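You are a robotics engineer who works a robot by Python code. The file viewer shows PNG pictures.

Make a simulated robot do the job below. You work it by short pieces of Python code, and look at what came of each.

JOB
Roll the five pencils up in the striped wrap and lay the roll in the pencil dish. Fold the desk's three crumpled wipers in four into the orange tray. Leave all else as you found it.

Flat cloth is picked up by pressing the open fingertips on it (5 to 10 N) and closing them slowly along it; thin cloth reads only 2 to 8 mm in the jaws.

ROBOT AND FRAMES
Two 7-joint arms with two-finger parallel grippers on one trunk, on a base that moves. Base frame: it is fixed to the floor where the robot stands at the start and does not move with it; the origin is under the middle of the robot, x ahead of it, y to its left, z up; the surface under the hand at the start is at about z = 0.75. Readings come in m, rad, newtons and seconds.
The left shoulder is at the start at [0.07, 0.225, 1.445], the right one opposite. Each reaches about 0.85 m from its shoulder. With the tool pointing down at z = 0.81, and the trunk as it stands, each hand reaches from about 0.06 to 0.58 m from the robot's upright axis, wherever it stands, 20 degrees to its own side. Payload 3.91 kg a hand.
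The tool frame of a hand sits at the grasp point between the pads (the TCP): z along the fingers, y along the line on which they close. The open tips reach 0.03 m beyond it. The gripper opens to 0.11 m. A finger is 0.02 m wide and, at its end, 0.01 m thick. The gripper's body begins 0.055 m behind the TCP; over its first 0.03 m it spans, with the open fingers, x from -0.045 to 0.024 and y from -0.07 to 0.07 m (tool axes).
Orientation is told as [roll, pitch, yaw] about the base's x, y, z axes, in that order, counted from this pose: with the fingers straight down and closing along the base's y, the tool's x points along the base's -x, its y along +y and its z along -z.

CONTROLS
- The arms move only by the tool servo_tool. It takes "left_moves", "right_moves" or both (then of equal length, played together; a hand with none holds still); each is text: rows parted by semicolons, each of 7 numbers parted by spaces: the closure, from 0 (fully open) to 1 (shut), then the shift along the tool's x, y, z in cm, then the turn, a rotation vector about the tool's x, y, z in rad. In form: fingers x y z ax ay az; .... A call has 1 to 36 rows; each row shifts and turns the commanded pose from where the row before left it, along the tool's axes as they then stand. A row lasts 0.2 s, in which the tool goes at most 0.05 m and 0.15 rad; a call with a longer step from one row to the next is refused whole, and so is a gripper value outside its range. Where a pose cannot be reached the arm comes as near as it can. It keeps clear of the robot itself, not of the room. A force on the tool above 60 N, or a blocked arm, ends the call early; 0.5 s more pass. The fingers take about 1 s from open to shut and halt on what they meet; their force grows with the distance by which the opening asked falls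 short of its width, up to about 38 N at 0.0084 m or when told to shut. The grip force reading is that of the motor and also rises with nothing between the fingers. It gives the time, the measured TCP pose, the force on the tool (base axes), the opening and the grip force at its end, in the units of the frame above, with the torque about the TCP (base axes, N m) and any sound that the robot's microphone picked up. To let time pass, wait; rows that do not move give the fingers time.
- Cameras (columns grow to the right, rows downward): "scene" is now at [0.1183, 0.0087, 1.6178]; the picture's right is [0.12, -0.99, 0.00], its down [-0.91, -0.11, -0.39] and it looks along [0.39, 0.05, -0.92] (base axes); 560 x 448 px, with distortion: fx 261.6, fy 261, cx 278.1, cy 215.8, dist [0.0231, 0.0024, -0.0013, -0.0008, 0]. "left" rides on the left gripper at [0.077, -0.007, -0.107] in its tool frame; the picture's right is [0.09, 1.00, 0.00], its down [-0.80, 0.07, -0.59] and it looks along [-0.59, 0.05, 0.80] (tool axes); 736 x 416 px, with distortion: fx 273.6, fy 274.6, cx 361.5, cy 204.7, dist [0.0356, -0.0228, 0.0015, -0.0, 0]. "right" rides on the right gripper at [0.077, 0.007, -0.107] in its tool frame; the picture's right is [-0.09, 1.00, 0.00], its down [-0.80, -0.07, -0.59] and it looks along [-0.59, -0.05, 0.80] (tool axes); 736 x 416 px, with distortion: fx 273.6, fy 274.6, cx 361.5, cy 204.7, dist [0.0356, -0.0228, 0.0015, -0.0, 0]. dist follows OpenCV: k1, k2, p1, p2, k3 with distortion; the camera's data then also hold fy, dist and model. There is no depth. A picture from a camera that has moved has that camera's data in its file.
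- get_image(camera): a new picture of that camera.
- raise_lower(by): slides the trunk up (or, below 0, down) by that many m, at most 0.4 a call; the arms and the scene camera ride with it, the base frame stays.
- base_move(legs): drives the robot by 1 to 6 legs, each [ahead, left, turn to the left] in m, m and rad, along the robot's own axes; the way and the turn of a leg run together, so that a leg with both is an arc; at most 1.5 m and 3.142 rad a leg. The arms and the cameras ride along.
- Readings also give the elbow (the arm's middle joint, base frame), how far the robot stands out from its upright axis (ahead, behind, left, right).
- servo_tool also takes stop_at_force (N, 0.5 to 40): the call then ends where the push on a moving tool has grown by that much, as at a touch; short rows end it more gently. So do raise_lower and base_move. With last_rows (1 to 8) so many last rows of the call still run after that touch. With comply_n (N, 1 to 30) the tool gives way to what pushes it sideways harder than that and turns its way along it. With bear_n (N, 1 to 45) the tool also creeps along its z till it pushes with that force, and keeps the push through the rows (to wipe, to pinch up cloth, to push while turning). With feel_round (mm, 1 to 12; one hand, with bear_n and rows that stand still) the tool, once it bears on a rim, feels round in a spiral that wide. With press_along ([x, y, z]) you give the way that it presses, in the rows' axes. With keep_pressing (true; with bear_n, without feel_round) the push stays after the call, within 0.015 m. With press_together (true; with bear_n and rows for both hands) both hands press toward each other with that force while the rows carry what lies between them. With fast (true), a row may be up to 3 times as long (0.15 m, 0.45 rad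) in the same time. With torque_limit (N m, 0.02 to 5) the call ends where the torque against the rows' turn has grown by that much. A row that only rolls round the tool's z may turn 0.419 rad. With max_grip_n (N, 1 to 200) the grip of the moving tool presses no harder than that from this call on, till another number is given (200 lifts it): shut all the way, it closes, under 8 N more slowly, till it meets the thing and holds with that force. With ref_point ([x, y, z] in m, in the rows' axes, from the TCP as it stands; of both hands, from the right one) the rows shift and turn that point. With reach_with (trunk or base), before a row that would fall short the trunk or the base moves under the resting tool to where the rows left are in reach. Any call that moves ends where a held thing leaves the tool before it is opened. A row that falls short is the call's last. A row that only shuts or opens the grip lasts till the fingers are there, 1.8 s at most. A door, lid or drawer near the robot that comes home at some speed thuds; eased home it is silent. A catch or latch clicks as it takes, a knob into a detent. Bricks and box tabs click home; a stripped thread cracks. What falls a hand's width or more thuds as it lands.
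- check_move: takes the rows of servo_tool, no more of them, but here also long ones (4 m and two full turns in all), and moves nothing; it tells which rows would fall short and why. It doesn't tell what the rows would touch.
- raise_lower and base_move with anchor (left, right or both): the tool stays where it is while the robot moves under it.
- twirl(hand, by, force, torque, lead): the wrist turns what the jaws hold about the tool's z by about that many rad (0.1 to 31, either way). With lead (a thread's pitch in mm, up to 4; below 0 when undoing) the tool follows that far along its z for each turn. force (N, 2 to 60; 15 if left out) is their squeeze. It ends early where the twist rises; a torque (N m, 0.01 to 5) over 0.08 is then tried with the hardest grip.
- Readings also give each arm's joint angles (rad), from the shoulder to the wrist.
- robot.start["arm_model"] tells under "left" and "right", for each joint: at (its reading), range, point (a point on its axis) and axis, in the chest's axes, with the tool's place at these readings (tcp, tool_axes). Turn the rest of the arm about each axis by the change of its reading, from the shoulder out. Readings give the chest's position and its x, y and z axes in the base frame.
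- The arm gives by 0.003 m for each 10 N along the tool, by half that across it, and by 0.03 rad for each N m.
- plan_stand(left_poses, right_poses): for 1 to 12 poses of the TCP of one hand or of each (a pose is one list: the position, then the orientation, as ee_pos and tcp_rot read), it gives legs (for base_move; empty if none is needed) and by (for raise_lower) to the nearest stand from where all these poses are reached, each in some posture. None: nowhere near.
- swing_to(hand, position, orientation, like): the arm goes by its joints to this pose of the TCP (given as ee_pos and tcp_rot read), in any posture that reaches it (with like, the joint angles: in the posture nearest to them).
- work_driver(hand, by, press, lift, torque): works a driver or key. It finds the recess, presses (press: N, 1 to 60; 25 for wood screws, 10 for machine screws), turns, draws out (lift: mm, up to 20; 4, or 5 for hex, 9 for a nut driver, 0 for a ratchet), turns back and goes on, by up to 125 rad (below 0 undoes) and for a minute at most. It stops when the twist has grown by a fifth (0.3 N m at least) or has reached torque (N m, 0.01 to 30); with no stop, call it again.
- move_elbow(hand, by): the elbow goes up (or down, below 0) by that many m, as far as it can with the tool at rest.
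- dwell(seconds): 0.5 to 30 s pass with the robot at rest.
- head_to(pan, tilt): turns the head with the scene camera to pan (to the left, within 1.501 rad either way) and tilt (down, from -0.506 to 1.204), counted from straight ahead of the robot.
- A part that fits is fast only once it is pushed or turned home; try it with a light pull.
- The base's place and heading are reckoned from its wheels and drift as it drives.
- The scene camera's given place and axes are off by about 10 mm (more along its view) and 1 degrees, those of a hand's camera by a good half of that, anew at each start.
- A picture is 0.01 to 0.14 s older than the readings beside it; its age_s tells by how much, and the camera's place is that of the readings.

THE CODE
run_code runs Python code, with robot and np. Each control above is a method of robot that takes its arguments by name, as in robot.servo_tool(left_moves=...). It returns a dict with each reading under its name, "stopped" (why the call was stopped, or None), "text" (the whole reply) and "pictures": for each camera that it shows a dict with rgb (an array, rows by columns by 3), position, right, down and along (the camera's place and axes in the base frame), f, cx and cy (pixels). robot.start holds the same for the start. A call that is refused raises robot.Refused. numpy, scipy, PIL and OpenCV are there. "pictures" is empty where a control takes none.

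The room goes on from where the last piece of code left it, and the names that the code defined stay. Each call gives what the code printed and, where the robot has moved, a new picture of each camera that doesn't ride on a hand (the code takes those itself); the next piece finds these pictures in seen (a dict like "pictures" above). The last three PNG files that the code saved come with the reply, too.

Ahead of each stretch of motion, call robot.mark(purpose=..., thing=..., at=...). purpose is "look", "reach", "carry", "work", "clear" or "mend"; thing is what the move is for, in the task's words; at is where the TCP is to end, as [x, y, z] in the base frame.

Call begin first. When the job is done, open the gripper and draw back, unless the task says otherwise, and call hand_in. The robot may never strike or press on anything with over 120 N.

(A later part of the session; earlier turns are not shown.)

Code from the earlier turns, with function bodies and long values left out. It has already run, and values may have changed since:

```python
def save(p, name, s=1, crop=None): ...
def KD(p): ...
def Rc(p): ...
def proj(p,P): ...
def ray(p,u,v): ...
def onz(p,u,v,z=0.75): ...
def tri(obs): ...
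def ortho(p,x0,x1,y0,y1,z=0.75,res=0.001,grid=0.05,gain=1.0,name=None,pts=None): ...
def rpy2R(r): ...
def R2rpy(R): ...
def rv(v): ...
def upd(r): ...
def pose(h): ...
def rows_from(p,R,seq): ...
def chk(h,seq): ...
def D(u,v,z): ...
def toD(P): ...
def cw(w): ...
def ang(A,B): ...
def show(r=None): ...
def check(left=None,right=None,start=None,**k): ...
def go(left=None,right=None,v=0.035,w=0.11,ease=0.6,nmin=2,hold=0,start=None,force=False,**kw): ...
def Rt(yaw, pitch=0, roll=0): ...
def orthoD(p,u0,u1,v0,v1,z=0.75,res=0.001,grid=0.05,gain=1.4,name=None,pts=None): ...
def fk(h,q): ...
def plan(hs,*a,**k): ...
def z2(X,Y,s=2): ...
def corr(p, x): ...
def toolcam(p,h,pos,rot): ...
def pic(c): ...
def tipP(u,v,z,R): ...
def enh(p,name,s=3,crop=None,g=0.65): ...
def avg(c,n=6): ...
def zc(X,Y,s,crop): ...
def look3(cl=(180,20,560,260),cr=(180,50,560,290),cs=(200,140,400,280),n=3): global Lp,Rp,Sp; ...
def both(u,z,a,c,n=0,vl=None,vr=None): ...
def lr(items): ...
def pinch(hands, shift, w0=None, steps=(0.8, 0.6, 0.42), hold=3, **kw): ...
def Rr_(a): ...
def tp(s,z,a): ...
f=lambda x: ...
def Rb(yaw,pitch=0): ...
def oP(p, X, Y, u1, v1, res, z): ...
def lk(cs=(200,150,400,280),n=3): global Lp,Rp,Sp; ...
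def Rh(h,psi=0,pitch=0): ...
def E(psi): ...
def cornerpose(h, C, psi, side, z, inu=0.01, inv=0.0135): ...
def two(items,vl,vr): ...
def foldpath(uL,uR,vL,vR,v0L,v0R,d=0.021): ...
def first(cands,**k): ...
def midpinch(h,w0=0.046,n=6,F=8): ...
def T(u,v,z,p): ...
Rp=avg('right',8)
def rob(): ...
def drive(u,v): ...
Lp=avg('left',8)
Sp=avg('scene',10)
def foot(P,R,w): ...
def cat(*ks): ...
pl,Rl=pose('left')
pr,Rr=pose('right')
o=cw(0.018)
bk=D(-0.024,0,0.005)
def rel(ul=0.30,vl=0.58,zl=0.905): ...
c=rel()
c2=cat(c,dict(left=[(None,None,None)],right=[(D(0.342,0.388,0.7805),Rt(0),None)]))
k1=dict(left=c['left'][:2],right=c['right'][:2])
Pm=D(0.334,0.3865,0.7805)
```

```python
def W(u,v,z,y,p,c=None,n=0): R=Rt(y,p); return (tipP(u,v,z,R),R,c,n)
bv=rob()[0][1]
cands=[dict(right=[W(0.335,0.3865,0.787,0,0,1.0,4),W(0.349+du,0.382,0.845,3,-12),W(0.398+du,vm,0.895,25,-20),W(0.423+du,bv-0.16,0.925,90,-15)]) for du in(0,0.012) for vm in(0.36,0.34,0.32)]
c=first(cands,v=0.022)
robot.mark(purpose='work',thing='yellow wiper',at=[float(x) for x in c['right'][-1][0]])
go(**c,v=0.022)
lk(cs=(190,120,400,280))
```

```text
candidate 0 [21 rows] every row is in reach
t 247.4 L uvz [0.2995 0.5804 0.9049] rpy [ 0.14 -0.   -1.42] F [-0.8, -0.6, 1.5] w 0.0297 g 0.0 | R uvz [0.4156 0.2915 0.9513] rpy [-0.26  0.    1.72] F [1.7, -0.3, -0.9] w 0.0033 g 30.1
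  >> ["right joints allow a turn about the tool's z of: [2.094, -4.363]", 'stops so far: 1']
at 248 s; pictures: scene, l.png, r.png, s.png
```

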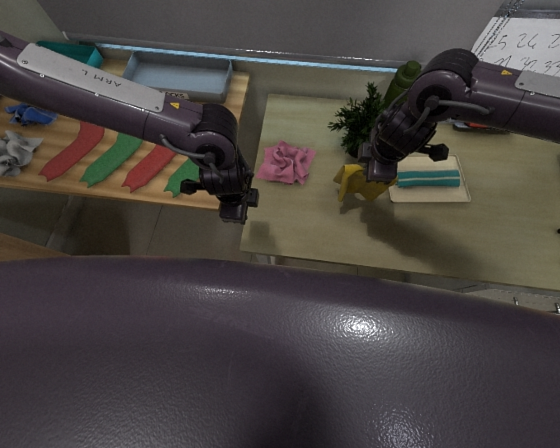

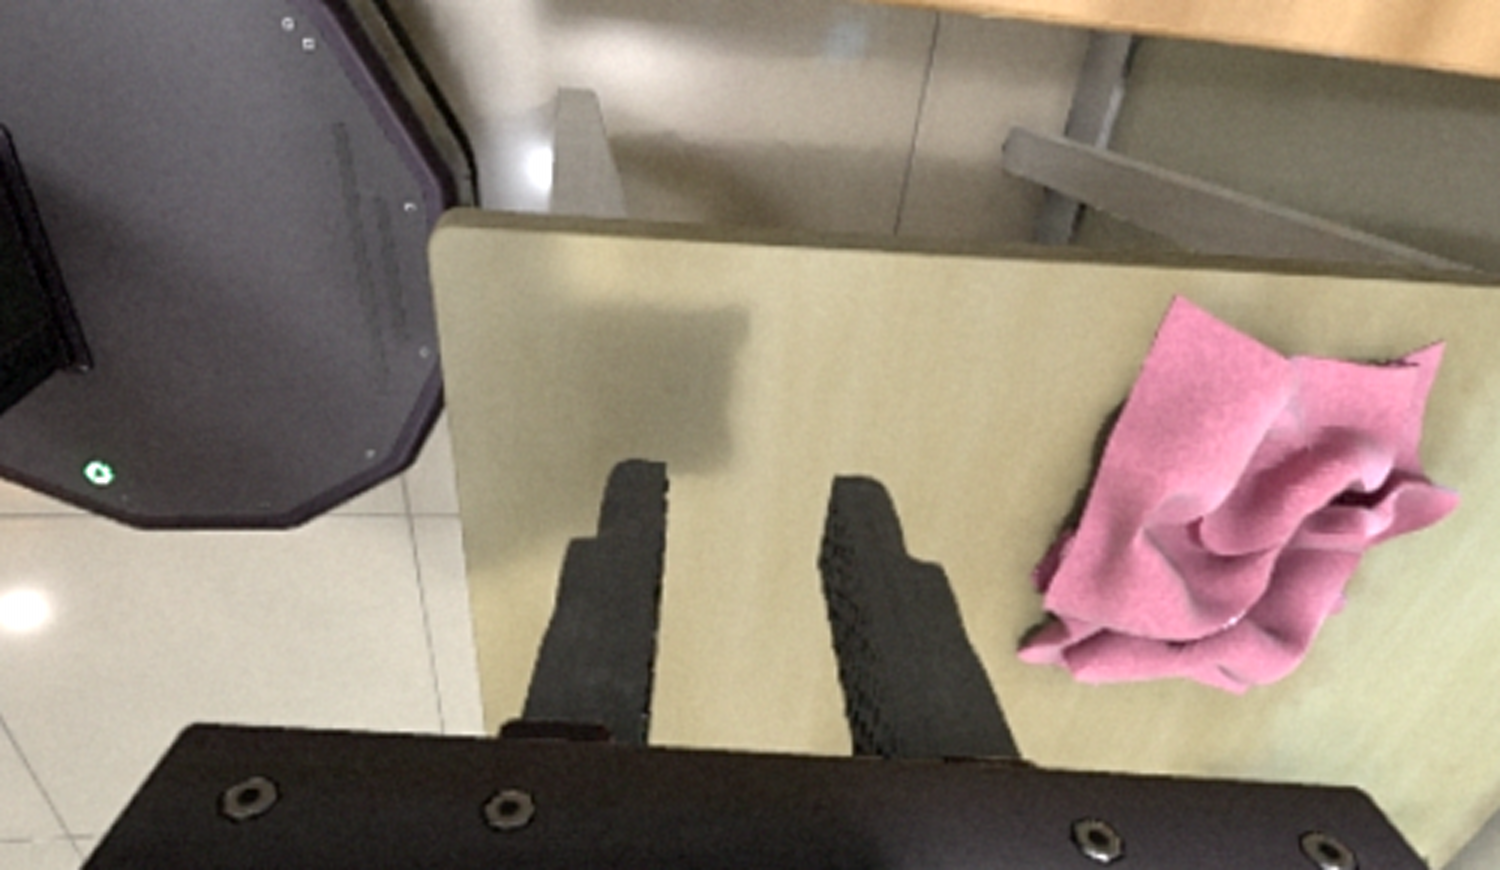

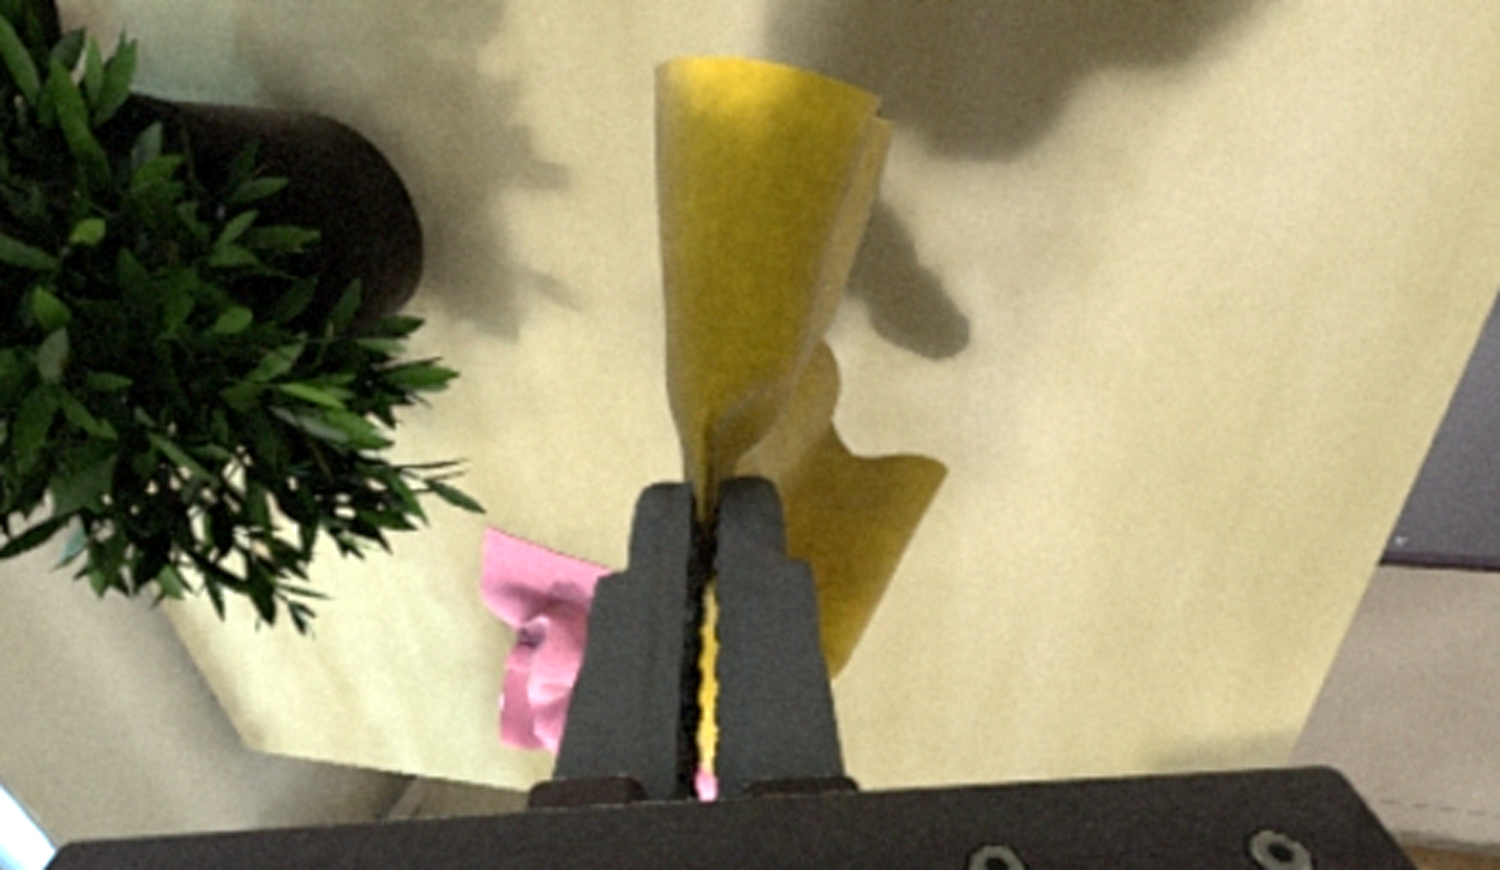

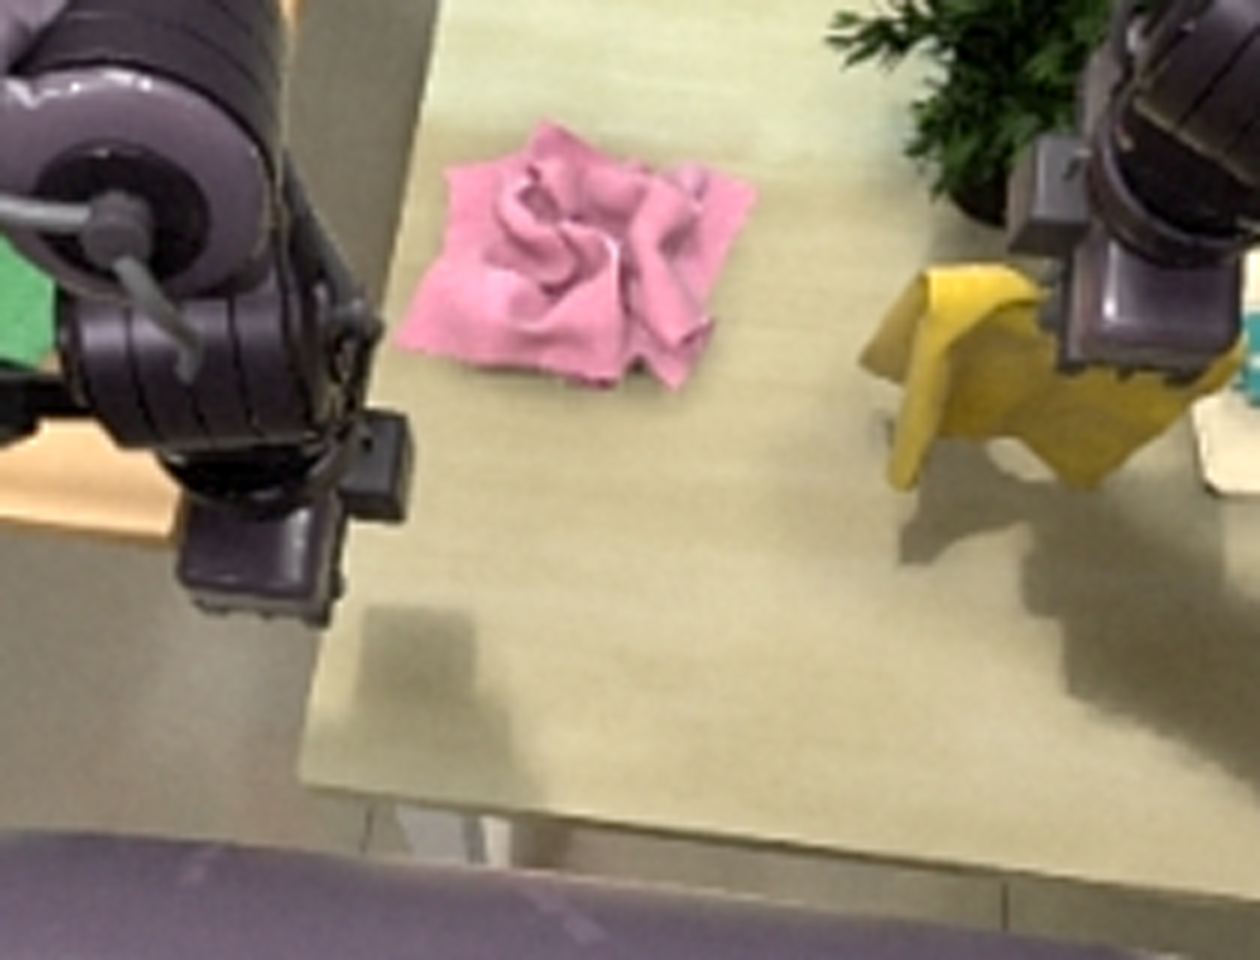

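```python
P_pink_L=Lp; P_pink_S=Sp
robot.mark(purpose='carry',thing='yellow wiper',at=[float(x) for x in D(0.485,-0.25,0.951)])
drive(-0.008,-0.088)
lk(cs=(300,100,500,240))
```

```text
t 251.0 L uvz [0.3715 0.0404 0.9049] rpy [ 0.14 -0.   -1.43] F [-0.2, 0.1, 1.1] w 0.0297 g 0.0 | R uvz [ 0.4845 -0.2488  0.9519] rpy [-0.26  0.01  1.71] F [1.6, 0.3, 1.3] w 0.0033 g 30.9
  >> ['stops so far: 1']
(array([-0.0028, -0.086 ]), 0.142)
at 251 s; pictures: scene, l.png, r.png, s.png
```

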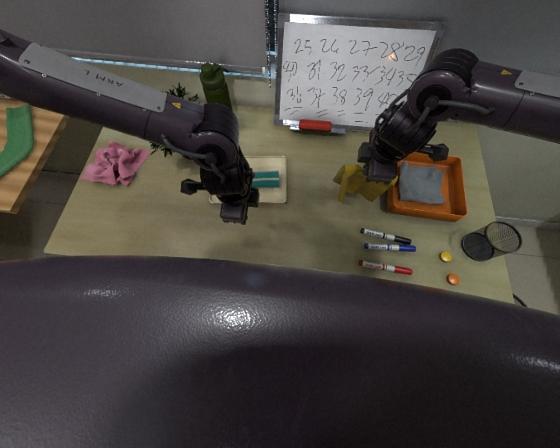

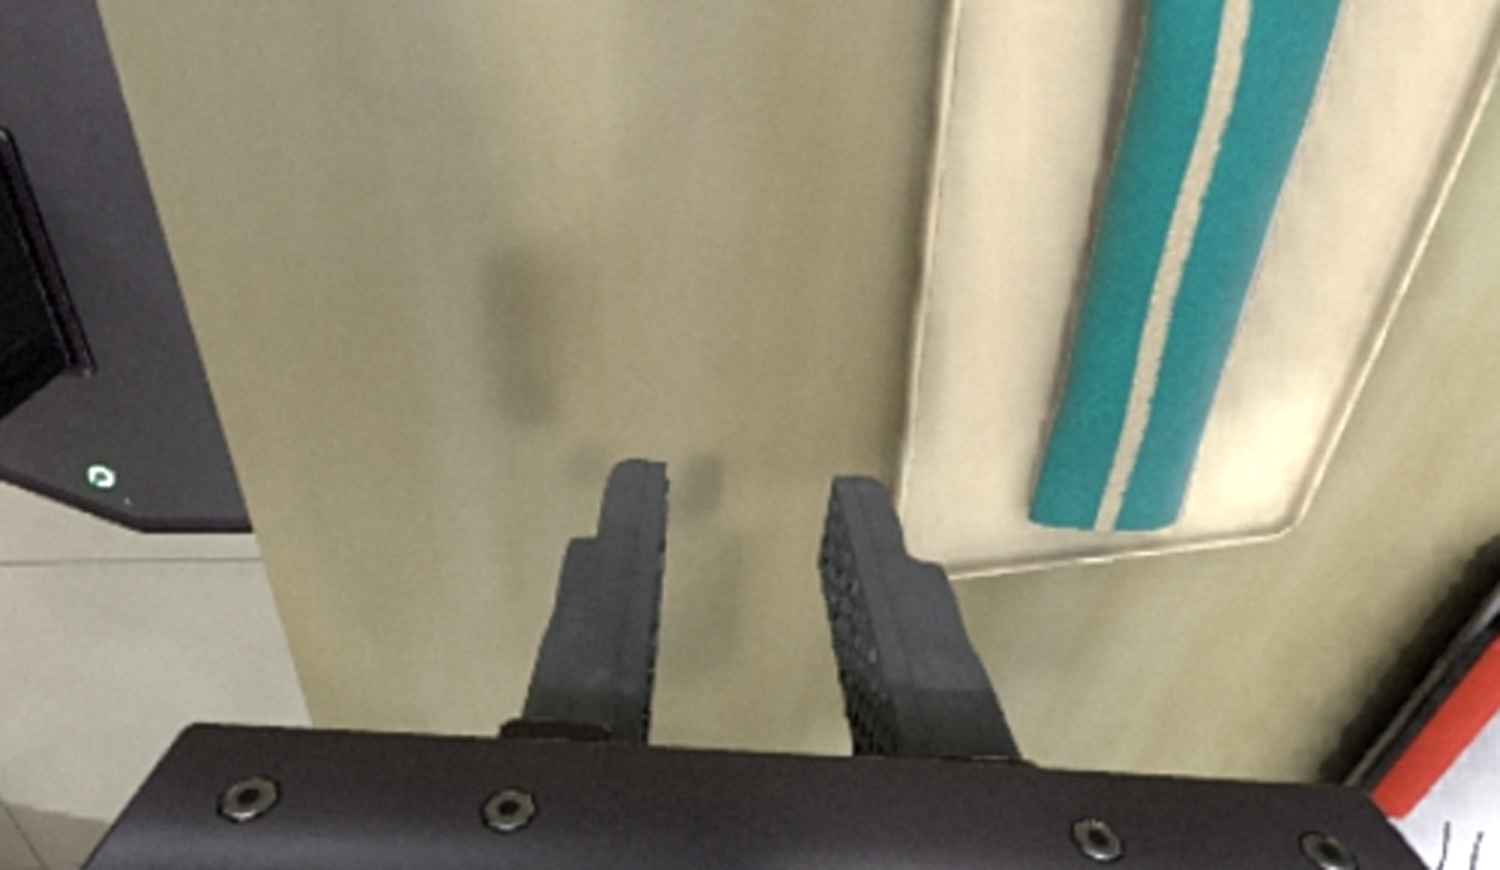

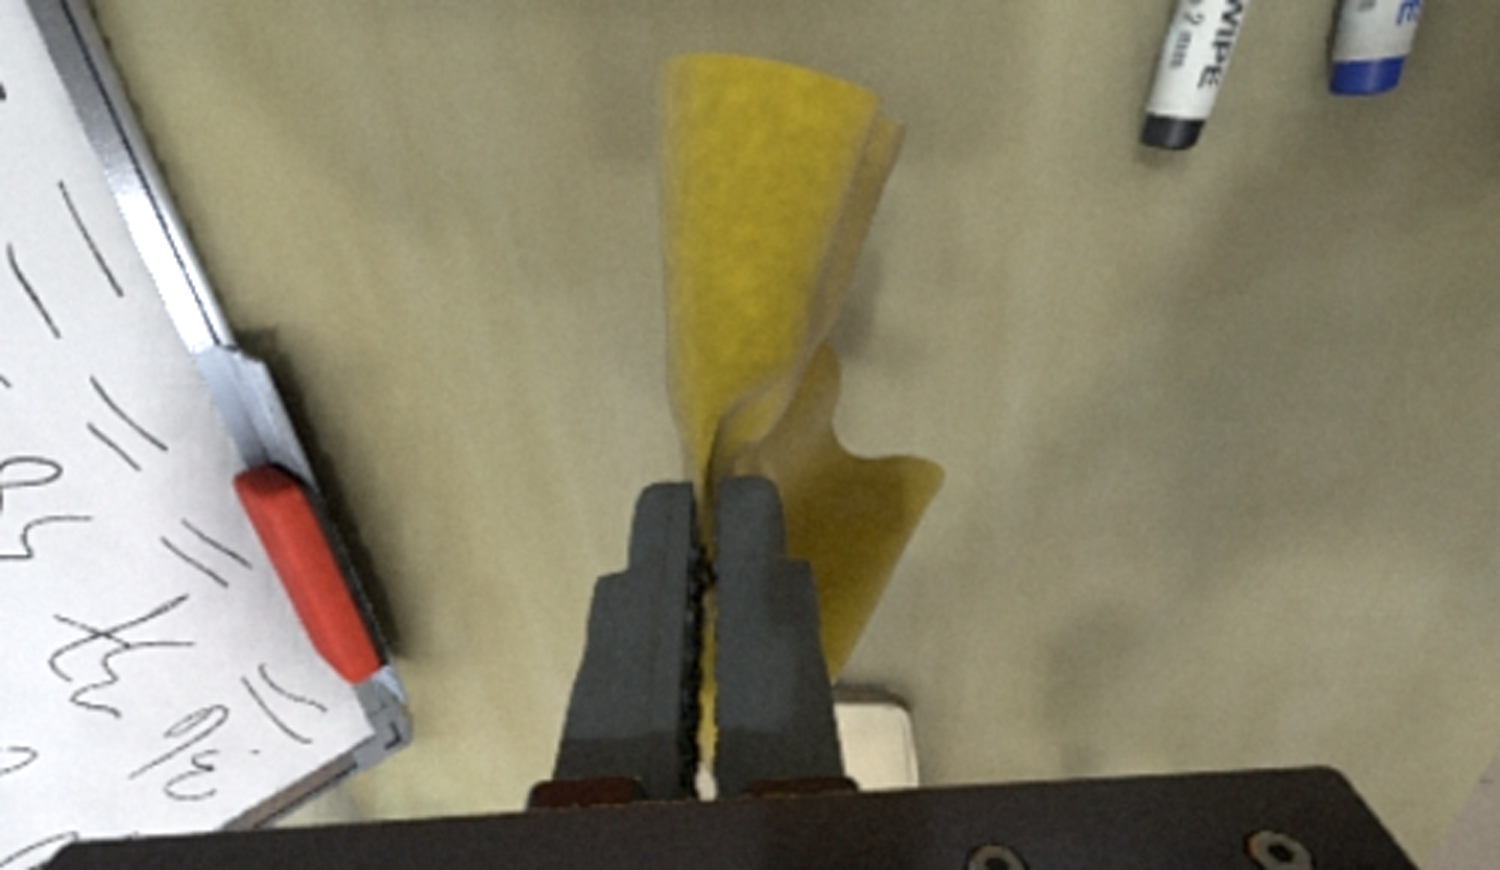

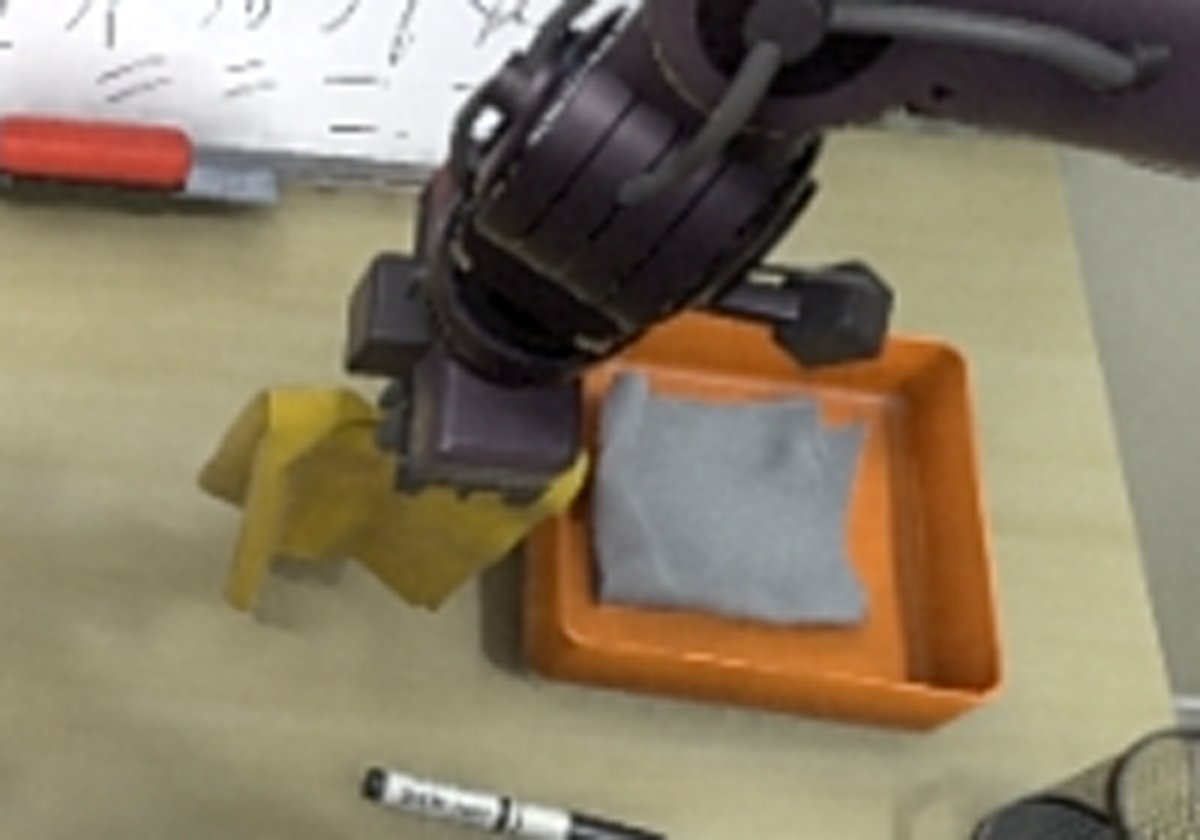

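```python
cs=(300,100)
for n,(X,Y) in dict(NR=(1003,697),FR=(962,343),NL=(535,640),FM=(700,315)).items(): print(n,toD(onz(Sp,*zc(X,Y,6,cs),0.796)))
for n,(X,Y) in dict(gNL=(600,603),gNR=(868,622),gFR=(868,422),gFL=(630,373)).items(): print(n,toD(onz(Sp,*zc(X,Y,6,cs),0.76)))
orthoD(Sp,0.40,0.76,-0.62,-0.26,z=0.796,res=0.0004,grid=0.02,gain=1.5,name='o.png');
```

```text
NR [ 0.4592 -0.5581  0.796 ]
FR [ 0.6545 -0.5666  0.796 ]
NL [ 0.4656 -0.35    0.796 ]
FM [ 0.6593 -0.4398  0.796 ]
gNL [ 0.5077 -0.3967  0.76  ]
gNR [ 0.511  -0.5251  0.76  ]
gFR [ 0.6282 -0.5385  0.76  ]
gFL [ 0.6466 -0.4197  0.76  ]
at 251 s; pictures: o.png
```

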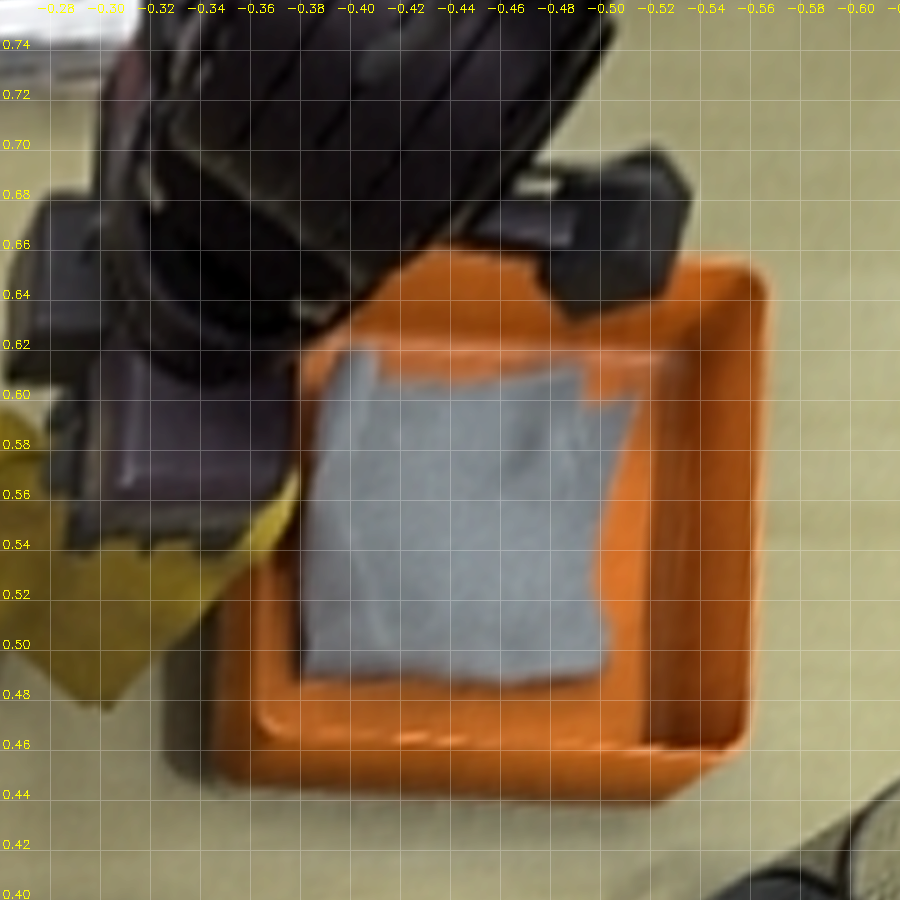

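```python
VT=-0.466
c=first([dict(right=[T(0.61,-0.38,0.945,-20),T(0.705,VT+0.005,0.935,-25),T(0.712,VT,0.878,-25)])],v=0.03)
robot.mark(purpose='carry',thing='yellow wiper',at=[float(x) for x in T(0.527,VT,0.778,-20)[0]])
go(**c,v=0.03)
lk(cs=(340,100,500,240))
```

```text
candidate 0 [12 rows] every row is in reach
t 255.2 L uvz [0.3718 0.0382 0.905 ] rpy [ 0.14  0.   -1.43] F [0.3, 1.0, -0.1] w 0.0297 g 0.0 | R uvz [ 0.6996 -0.4665  0.9047] rpy [-0.44 -0.    1.72] F [0.9, -1.2, 1.4] w 0.0033 g 30.4
  >> ["right joints allow a turn about the tool's z of: [6.283, -3.665]", 'stops so far: 1']
at 255 s; pictures: scene, l.png, r.png, s.png
```

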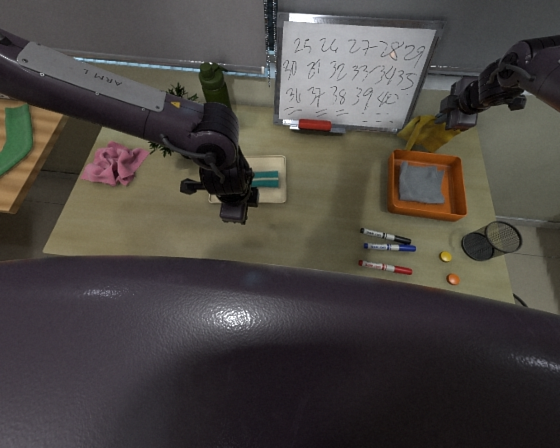

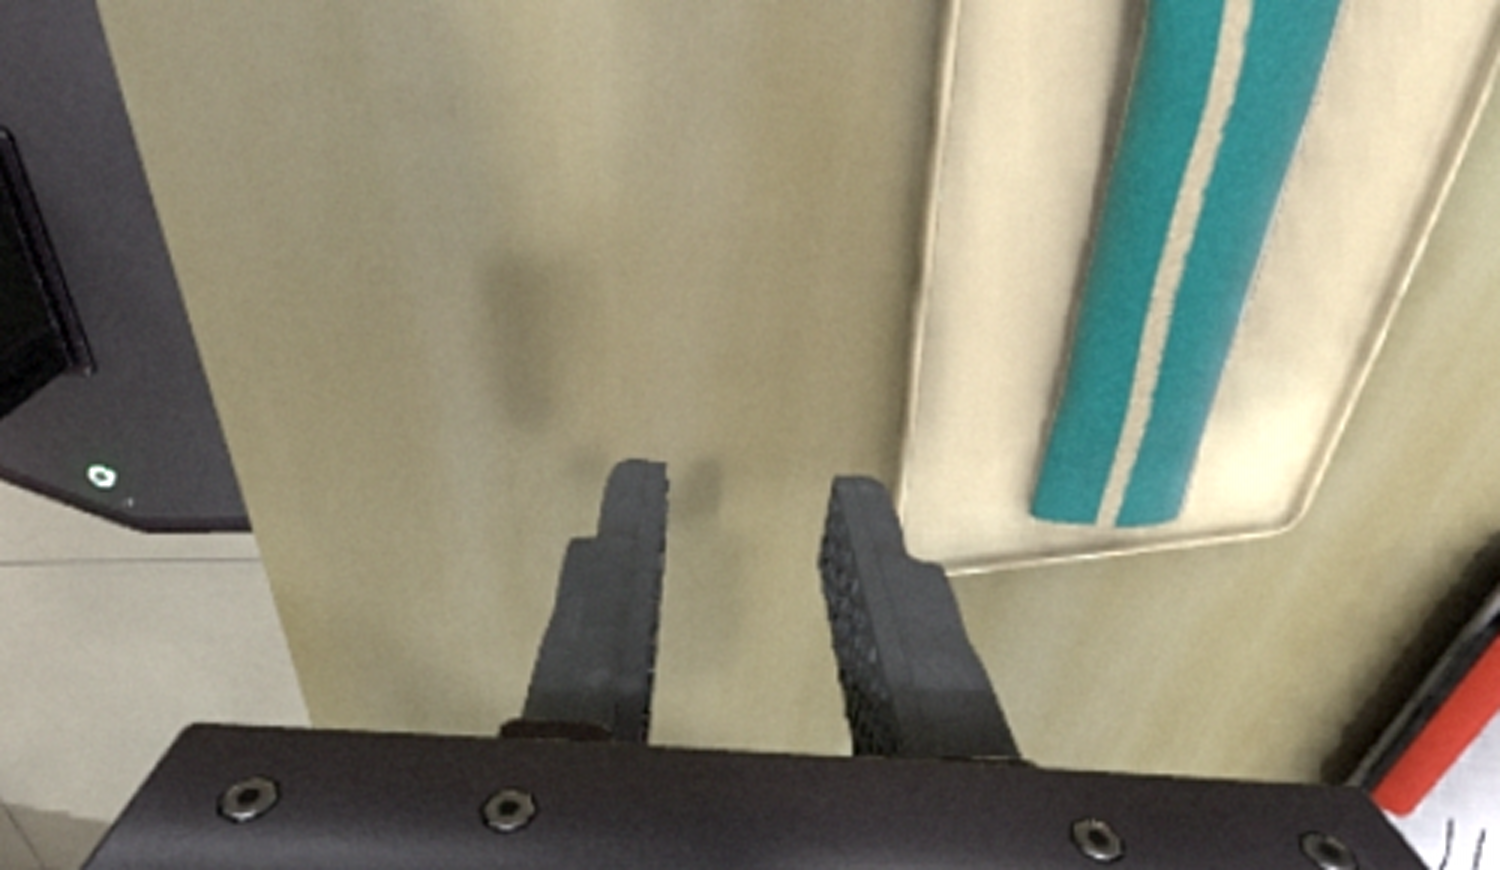

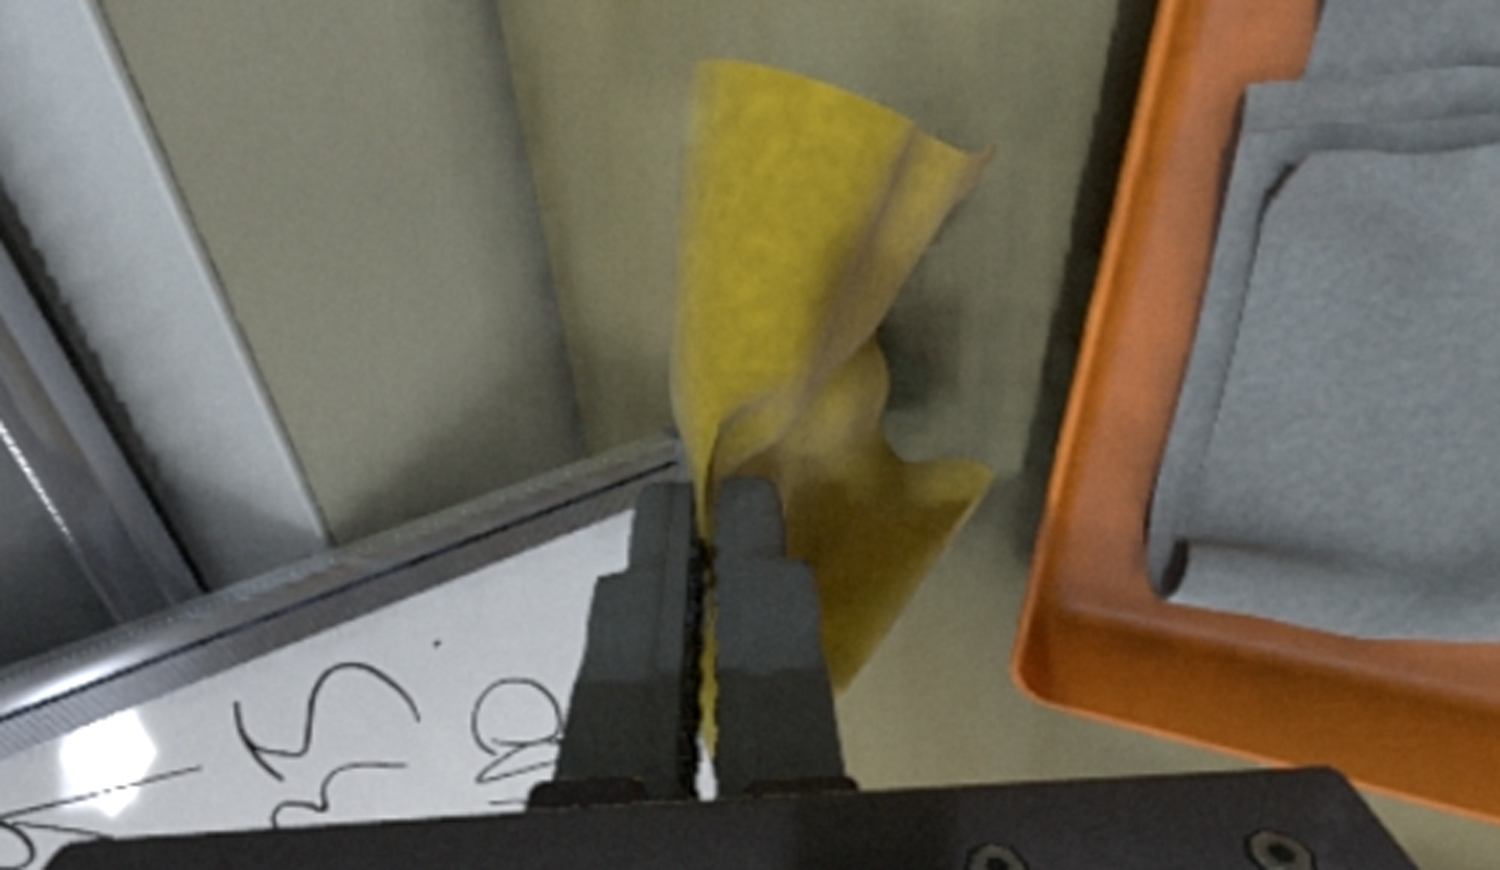

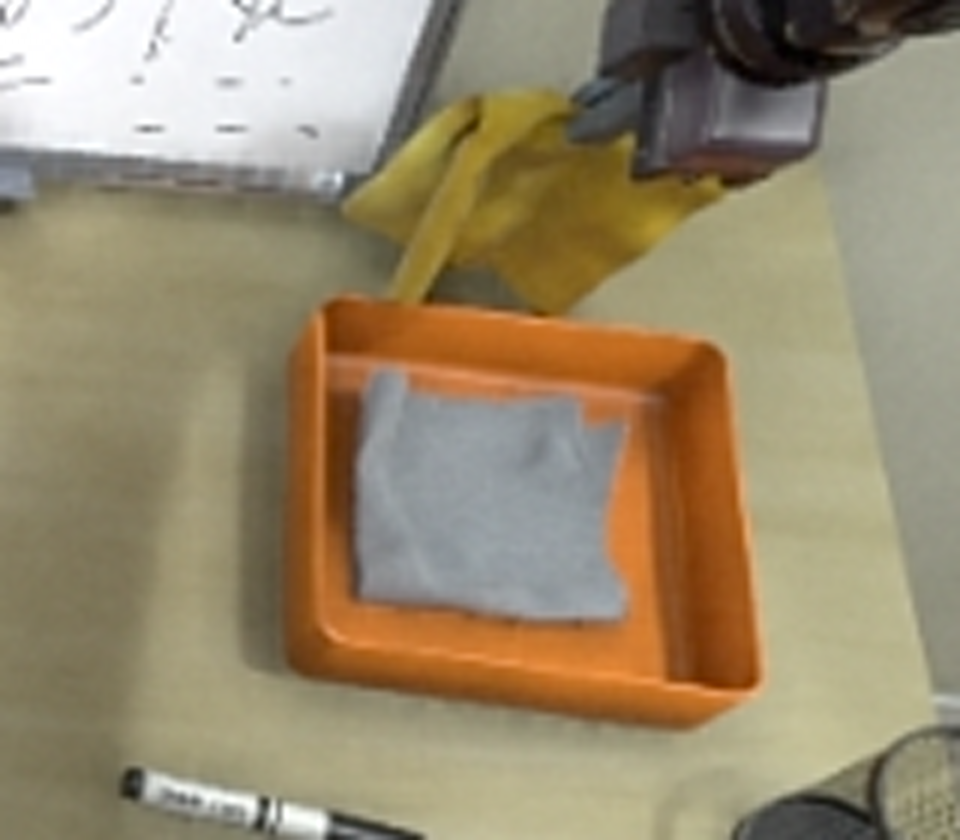

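```python
c=first([dict(right=[T(0.668,VT,0.835,-23),T(0.61,VT,0.812,-22.5),T(0.56,VT,0.793,-22),T(0.525,VT,0.777,-20)])],v=0.015)
go(**c,v=0.015)
lk(cs=(340,100,500,240))
enh(Rp,'r2.png',2,(0,0,736,416),g=0.85)
```

```text
candidate 0 [15 rows] every row is in reach
t 259.8 L uvz [0.3717 0.0378 0.905 ] rpy [ 0.14  0.   -1.43] F [0.0, 0.4, 0.5] w 0.0297 g 0.1 | R uvz [ 0.515  -0.4669  0.8057] rpy [-0.35  0.    1.73] F [0.9, -1.1, 2.6] w 0.0033 g 30.2
  >> ["right joints allow a turn about the tool's z of: [5.411, -3.665]", 'stops so far: 1']
at 260 s; pictures: scene, r.png, s.png, r2.png
```

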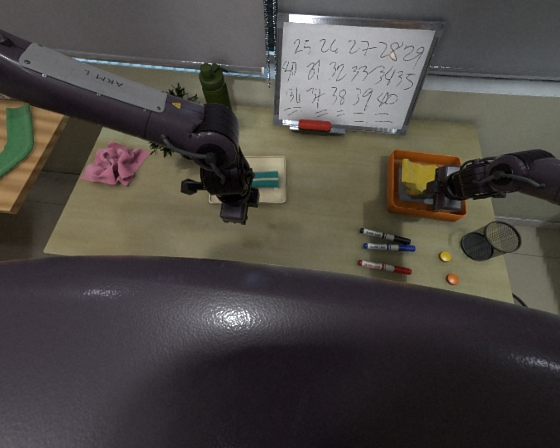

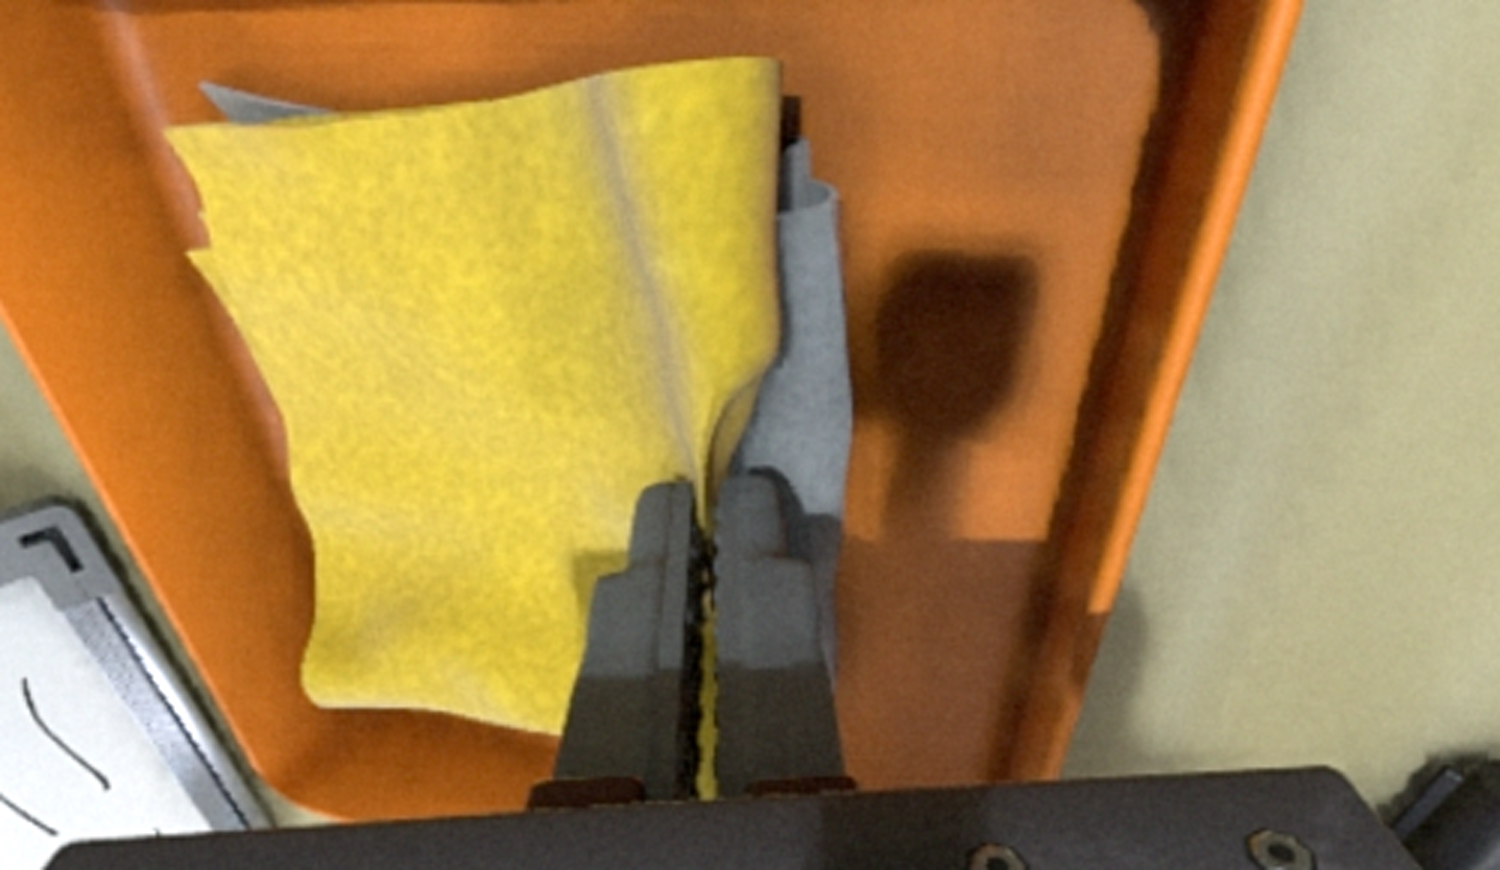

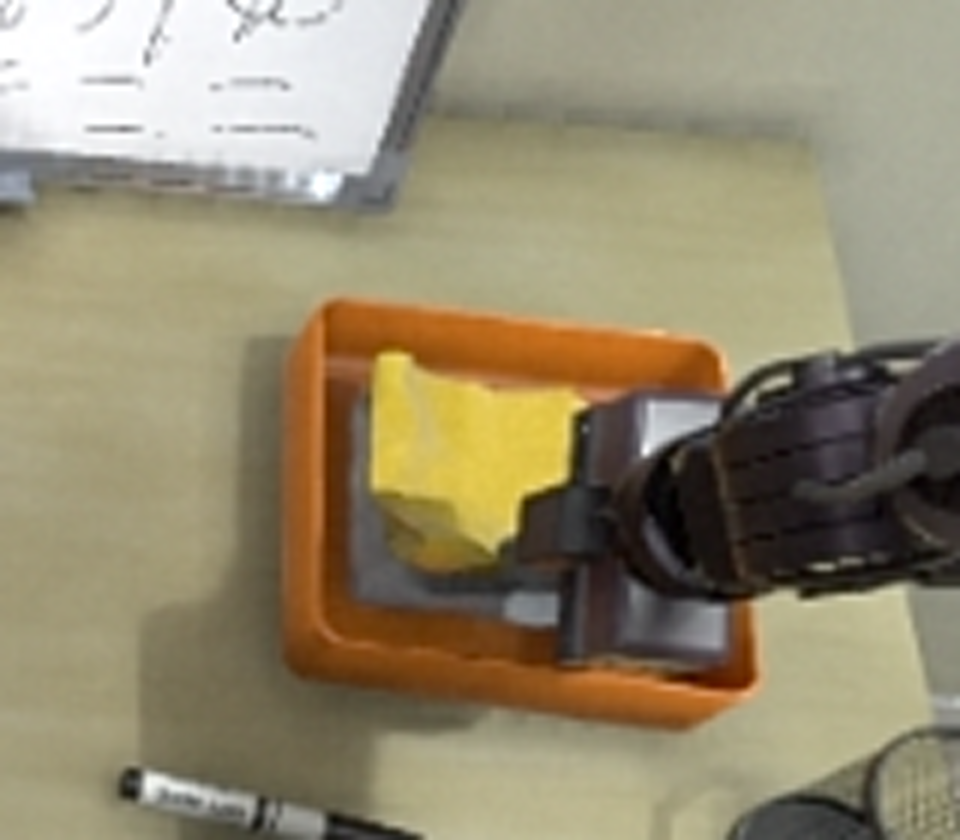

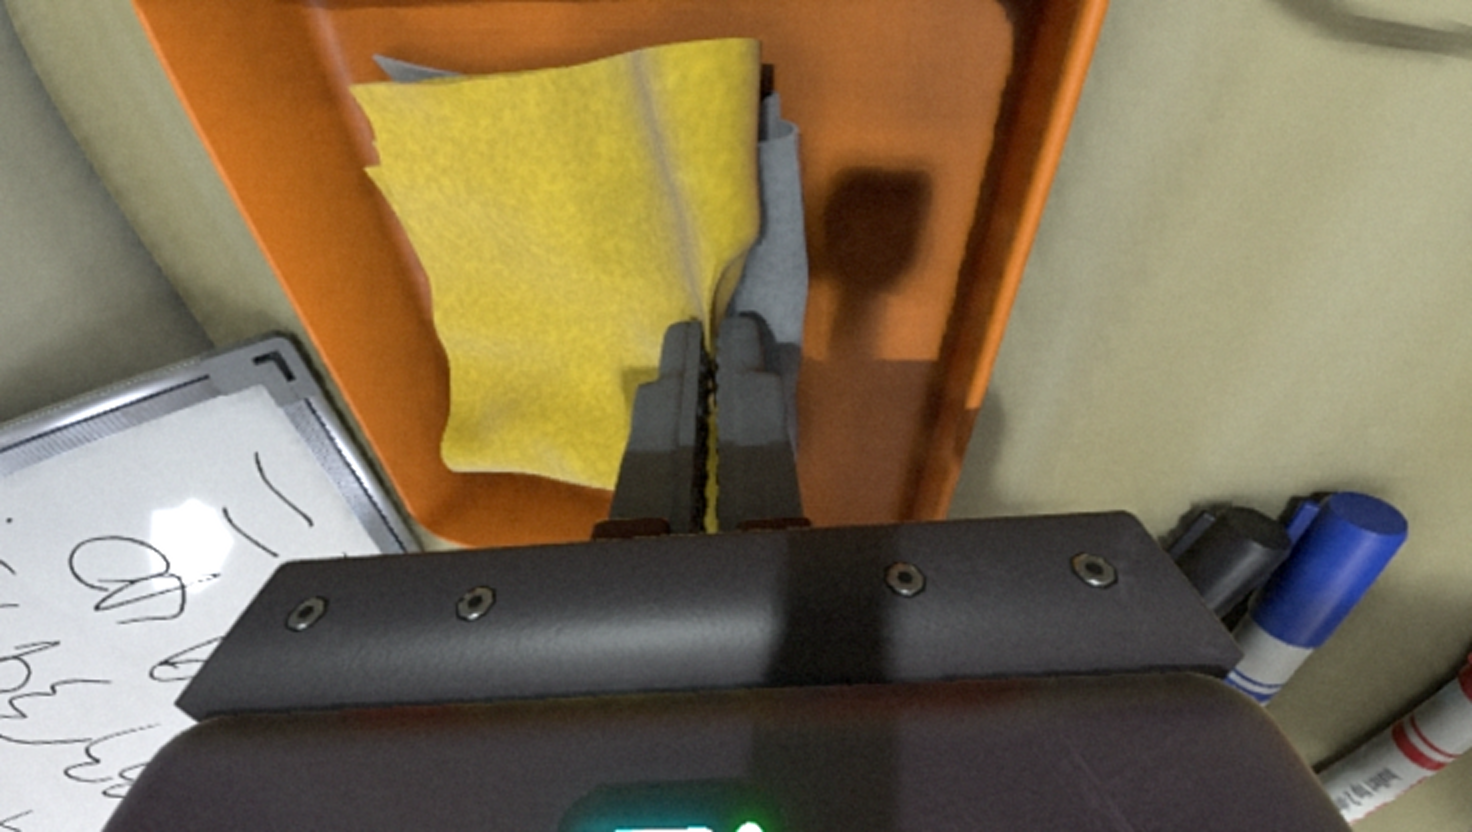

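```python
go(right=[T(0.514,VT,0.775,-20)+(3,)],v=0.01)
robot.mark(purpose='clear',thing='yellow wiper',at=[float(x) for x in T(0.53,VT+0.01,0.885,-12)[0]])
p,R=pose('right')
go(right=[(p,R,cw(0.018),3),T(0.505,VT,0.790,-19),T(0.504,VT,0.822,-17),T(0.53,VT+0.01,0.885,-12)],v=0.018)
lk(cs=(340,100,500,240))
enh(Rp,'r2.png',4,(200,0,560,260),g=0.85)
```

```text
t 260.7 L uvz [0.3716 0.0378 0.9051] rpy [ 0.14  0.   -1.43] F [0.0, 0.3, 0.5] w 0.0297 g 0.0 | R uvz [ 0.5038 -0.4651  0.8034] rpy [-0.35  0.    1.72] F [0.3, -0.8, -1.3] w 0.0033 g 30.5
  >> ["right joints allow a turn about the tool's z of: [2.967, -3.665]", 'stops so far: 1']
t 268.4 L uvz [0.3718 0.038  0.905 ] rpy [ 0.14  0.   -1.43] F [0.5, 0.3, 0.3] w 0.0297 g 0.0 | R uvz [ 0.5233 -0.4564  0.9145] rpy [-0.21 -0.    1.72] F [0.7, -1.7, 0.2] w 0.0185 g 0.1
  >> ["right joints allow a turn about the tool's z of: [2.793, -3.665]", 'stops so far: 1']
at 268 s; pictures: scene, r.png, s.png, r2.png
```

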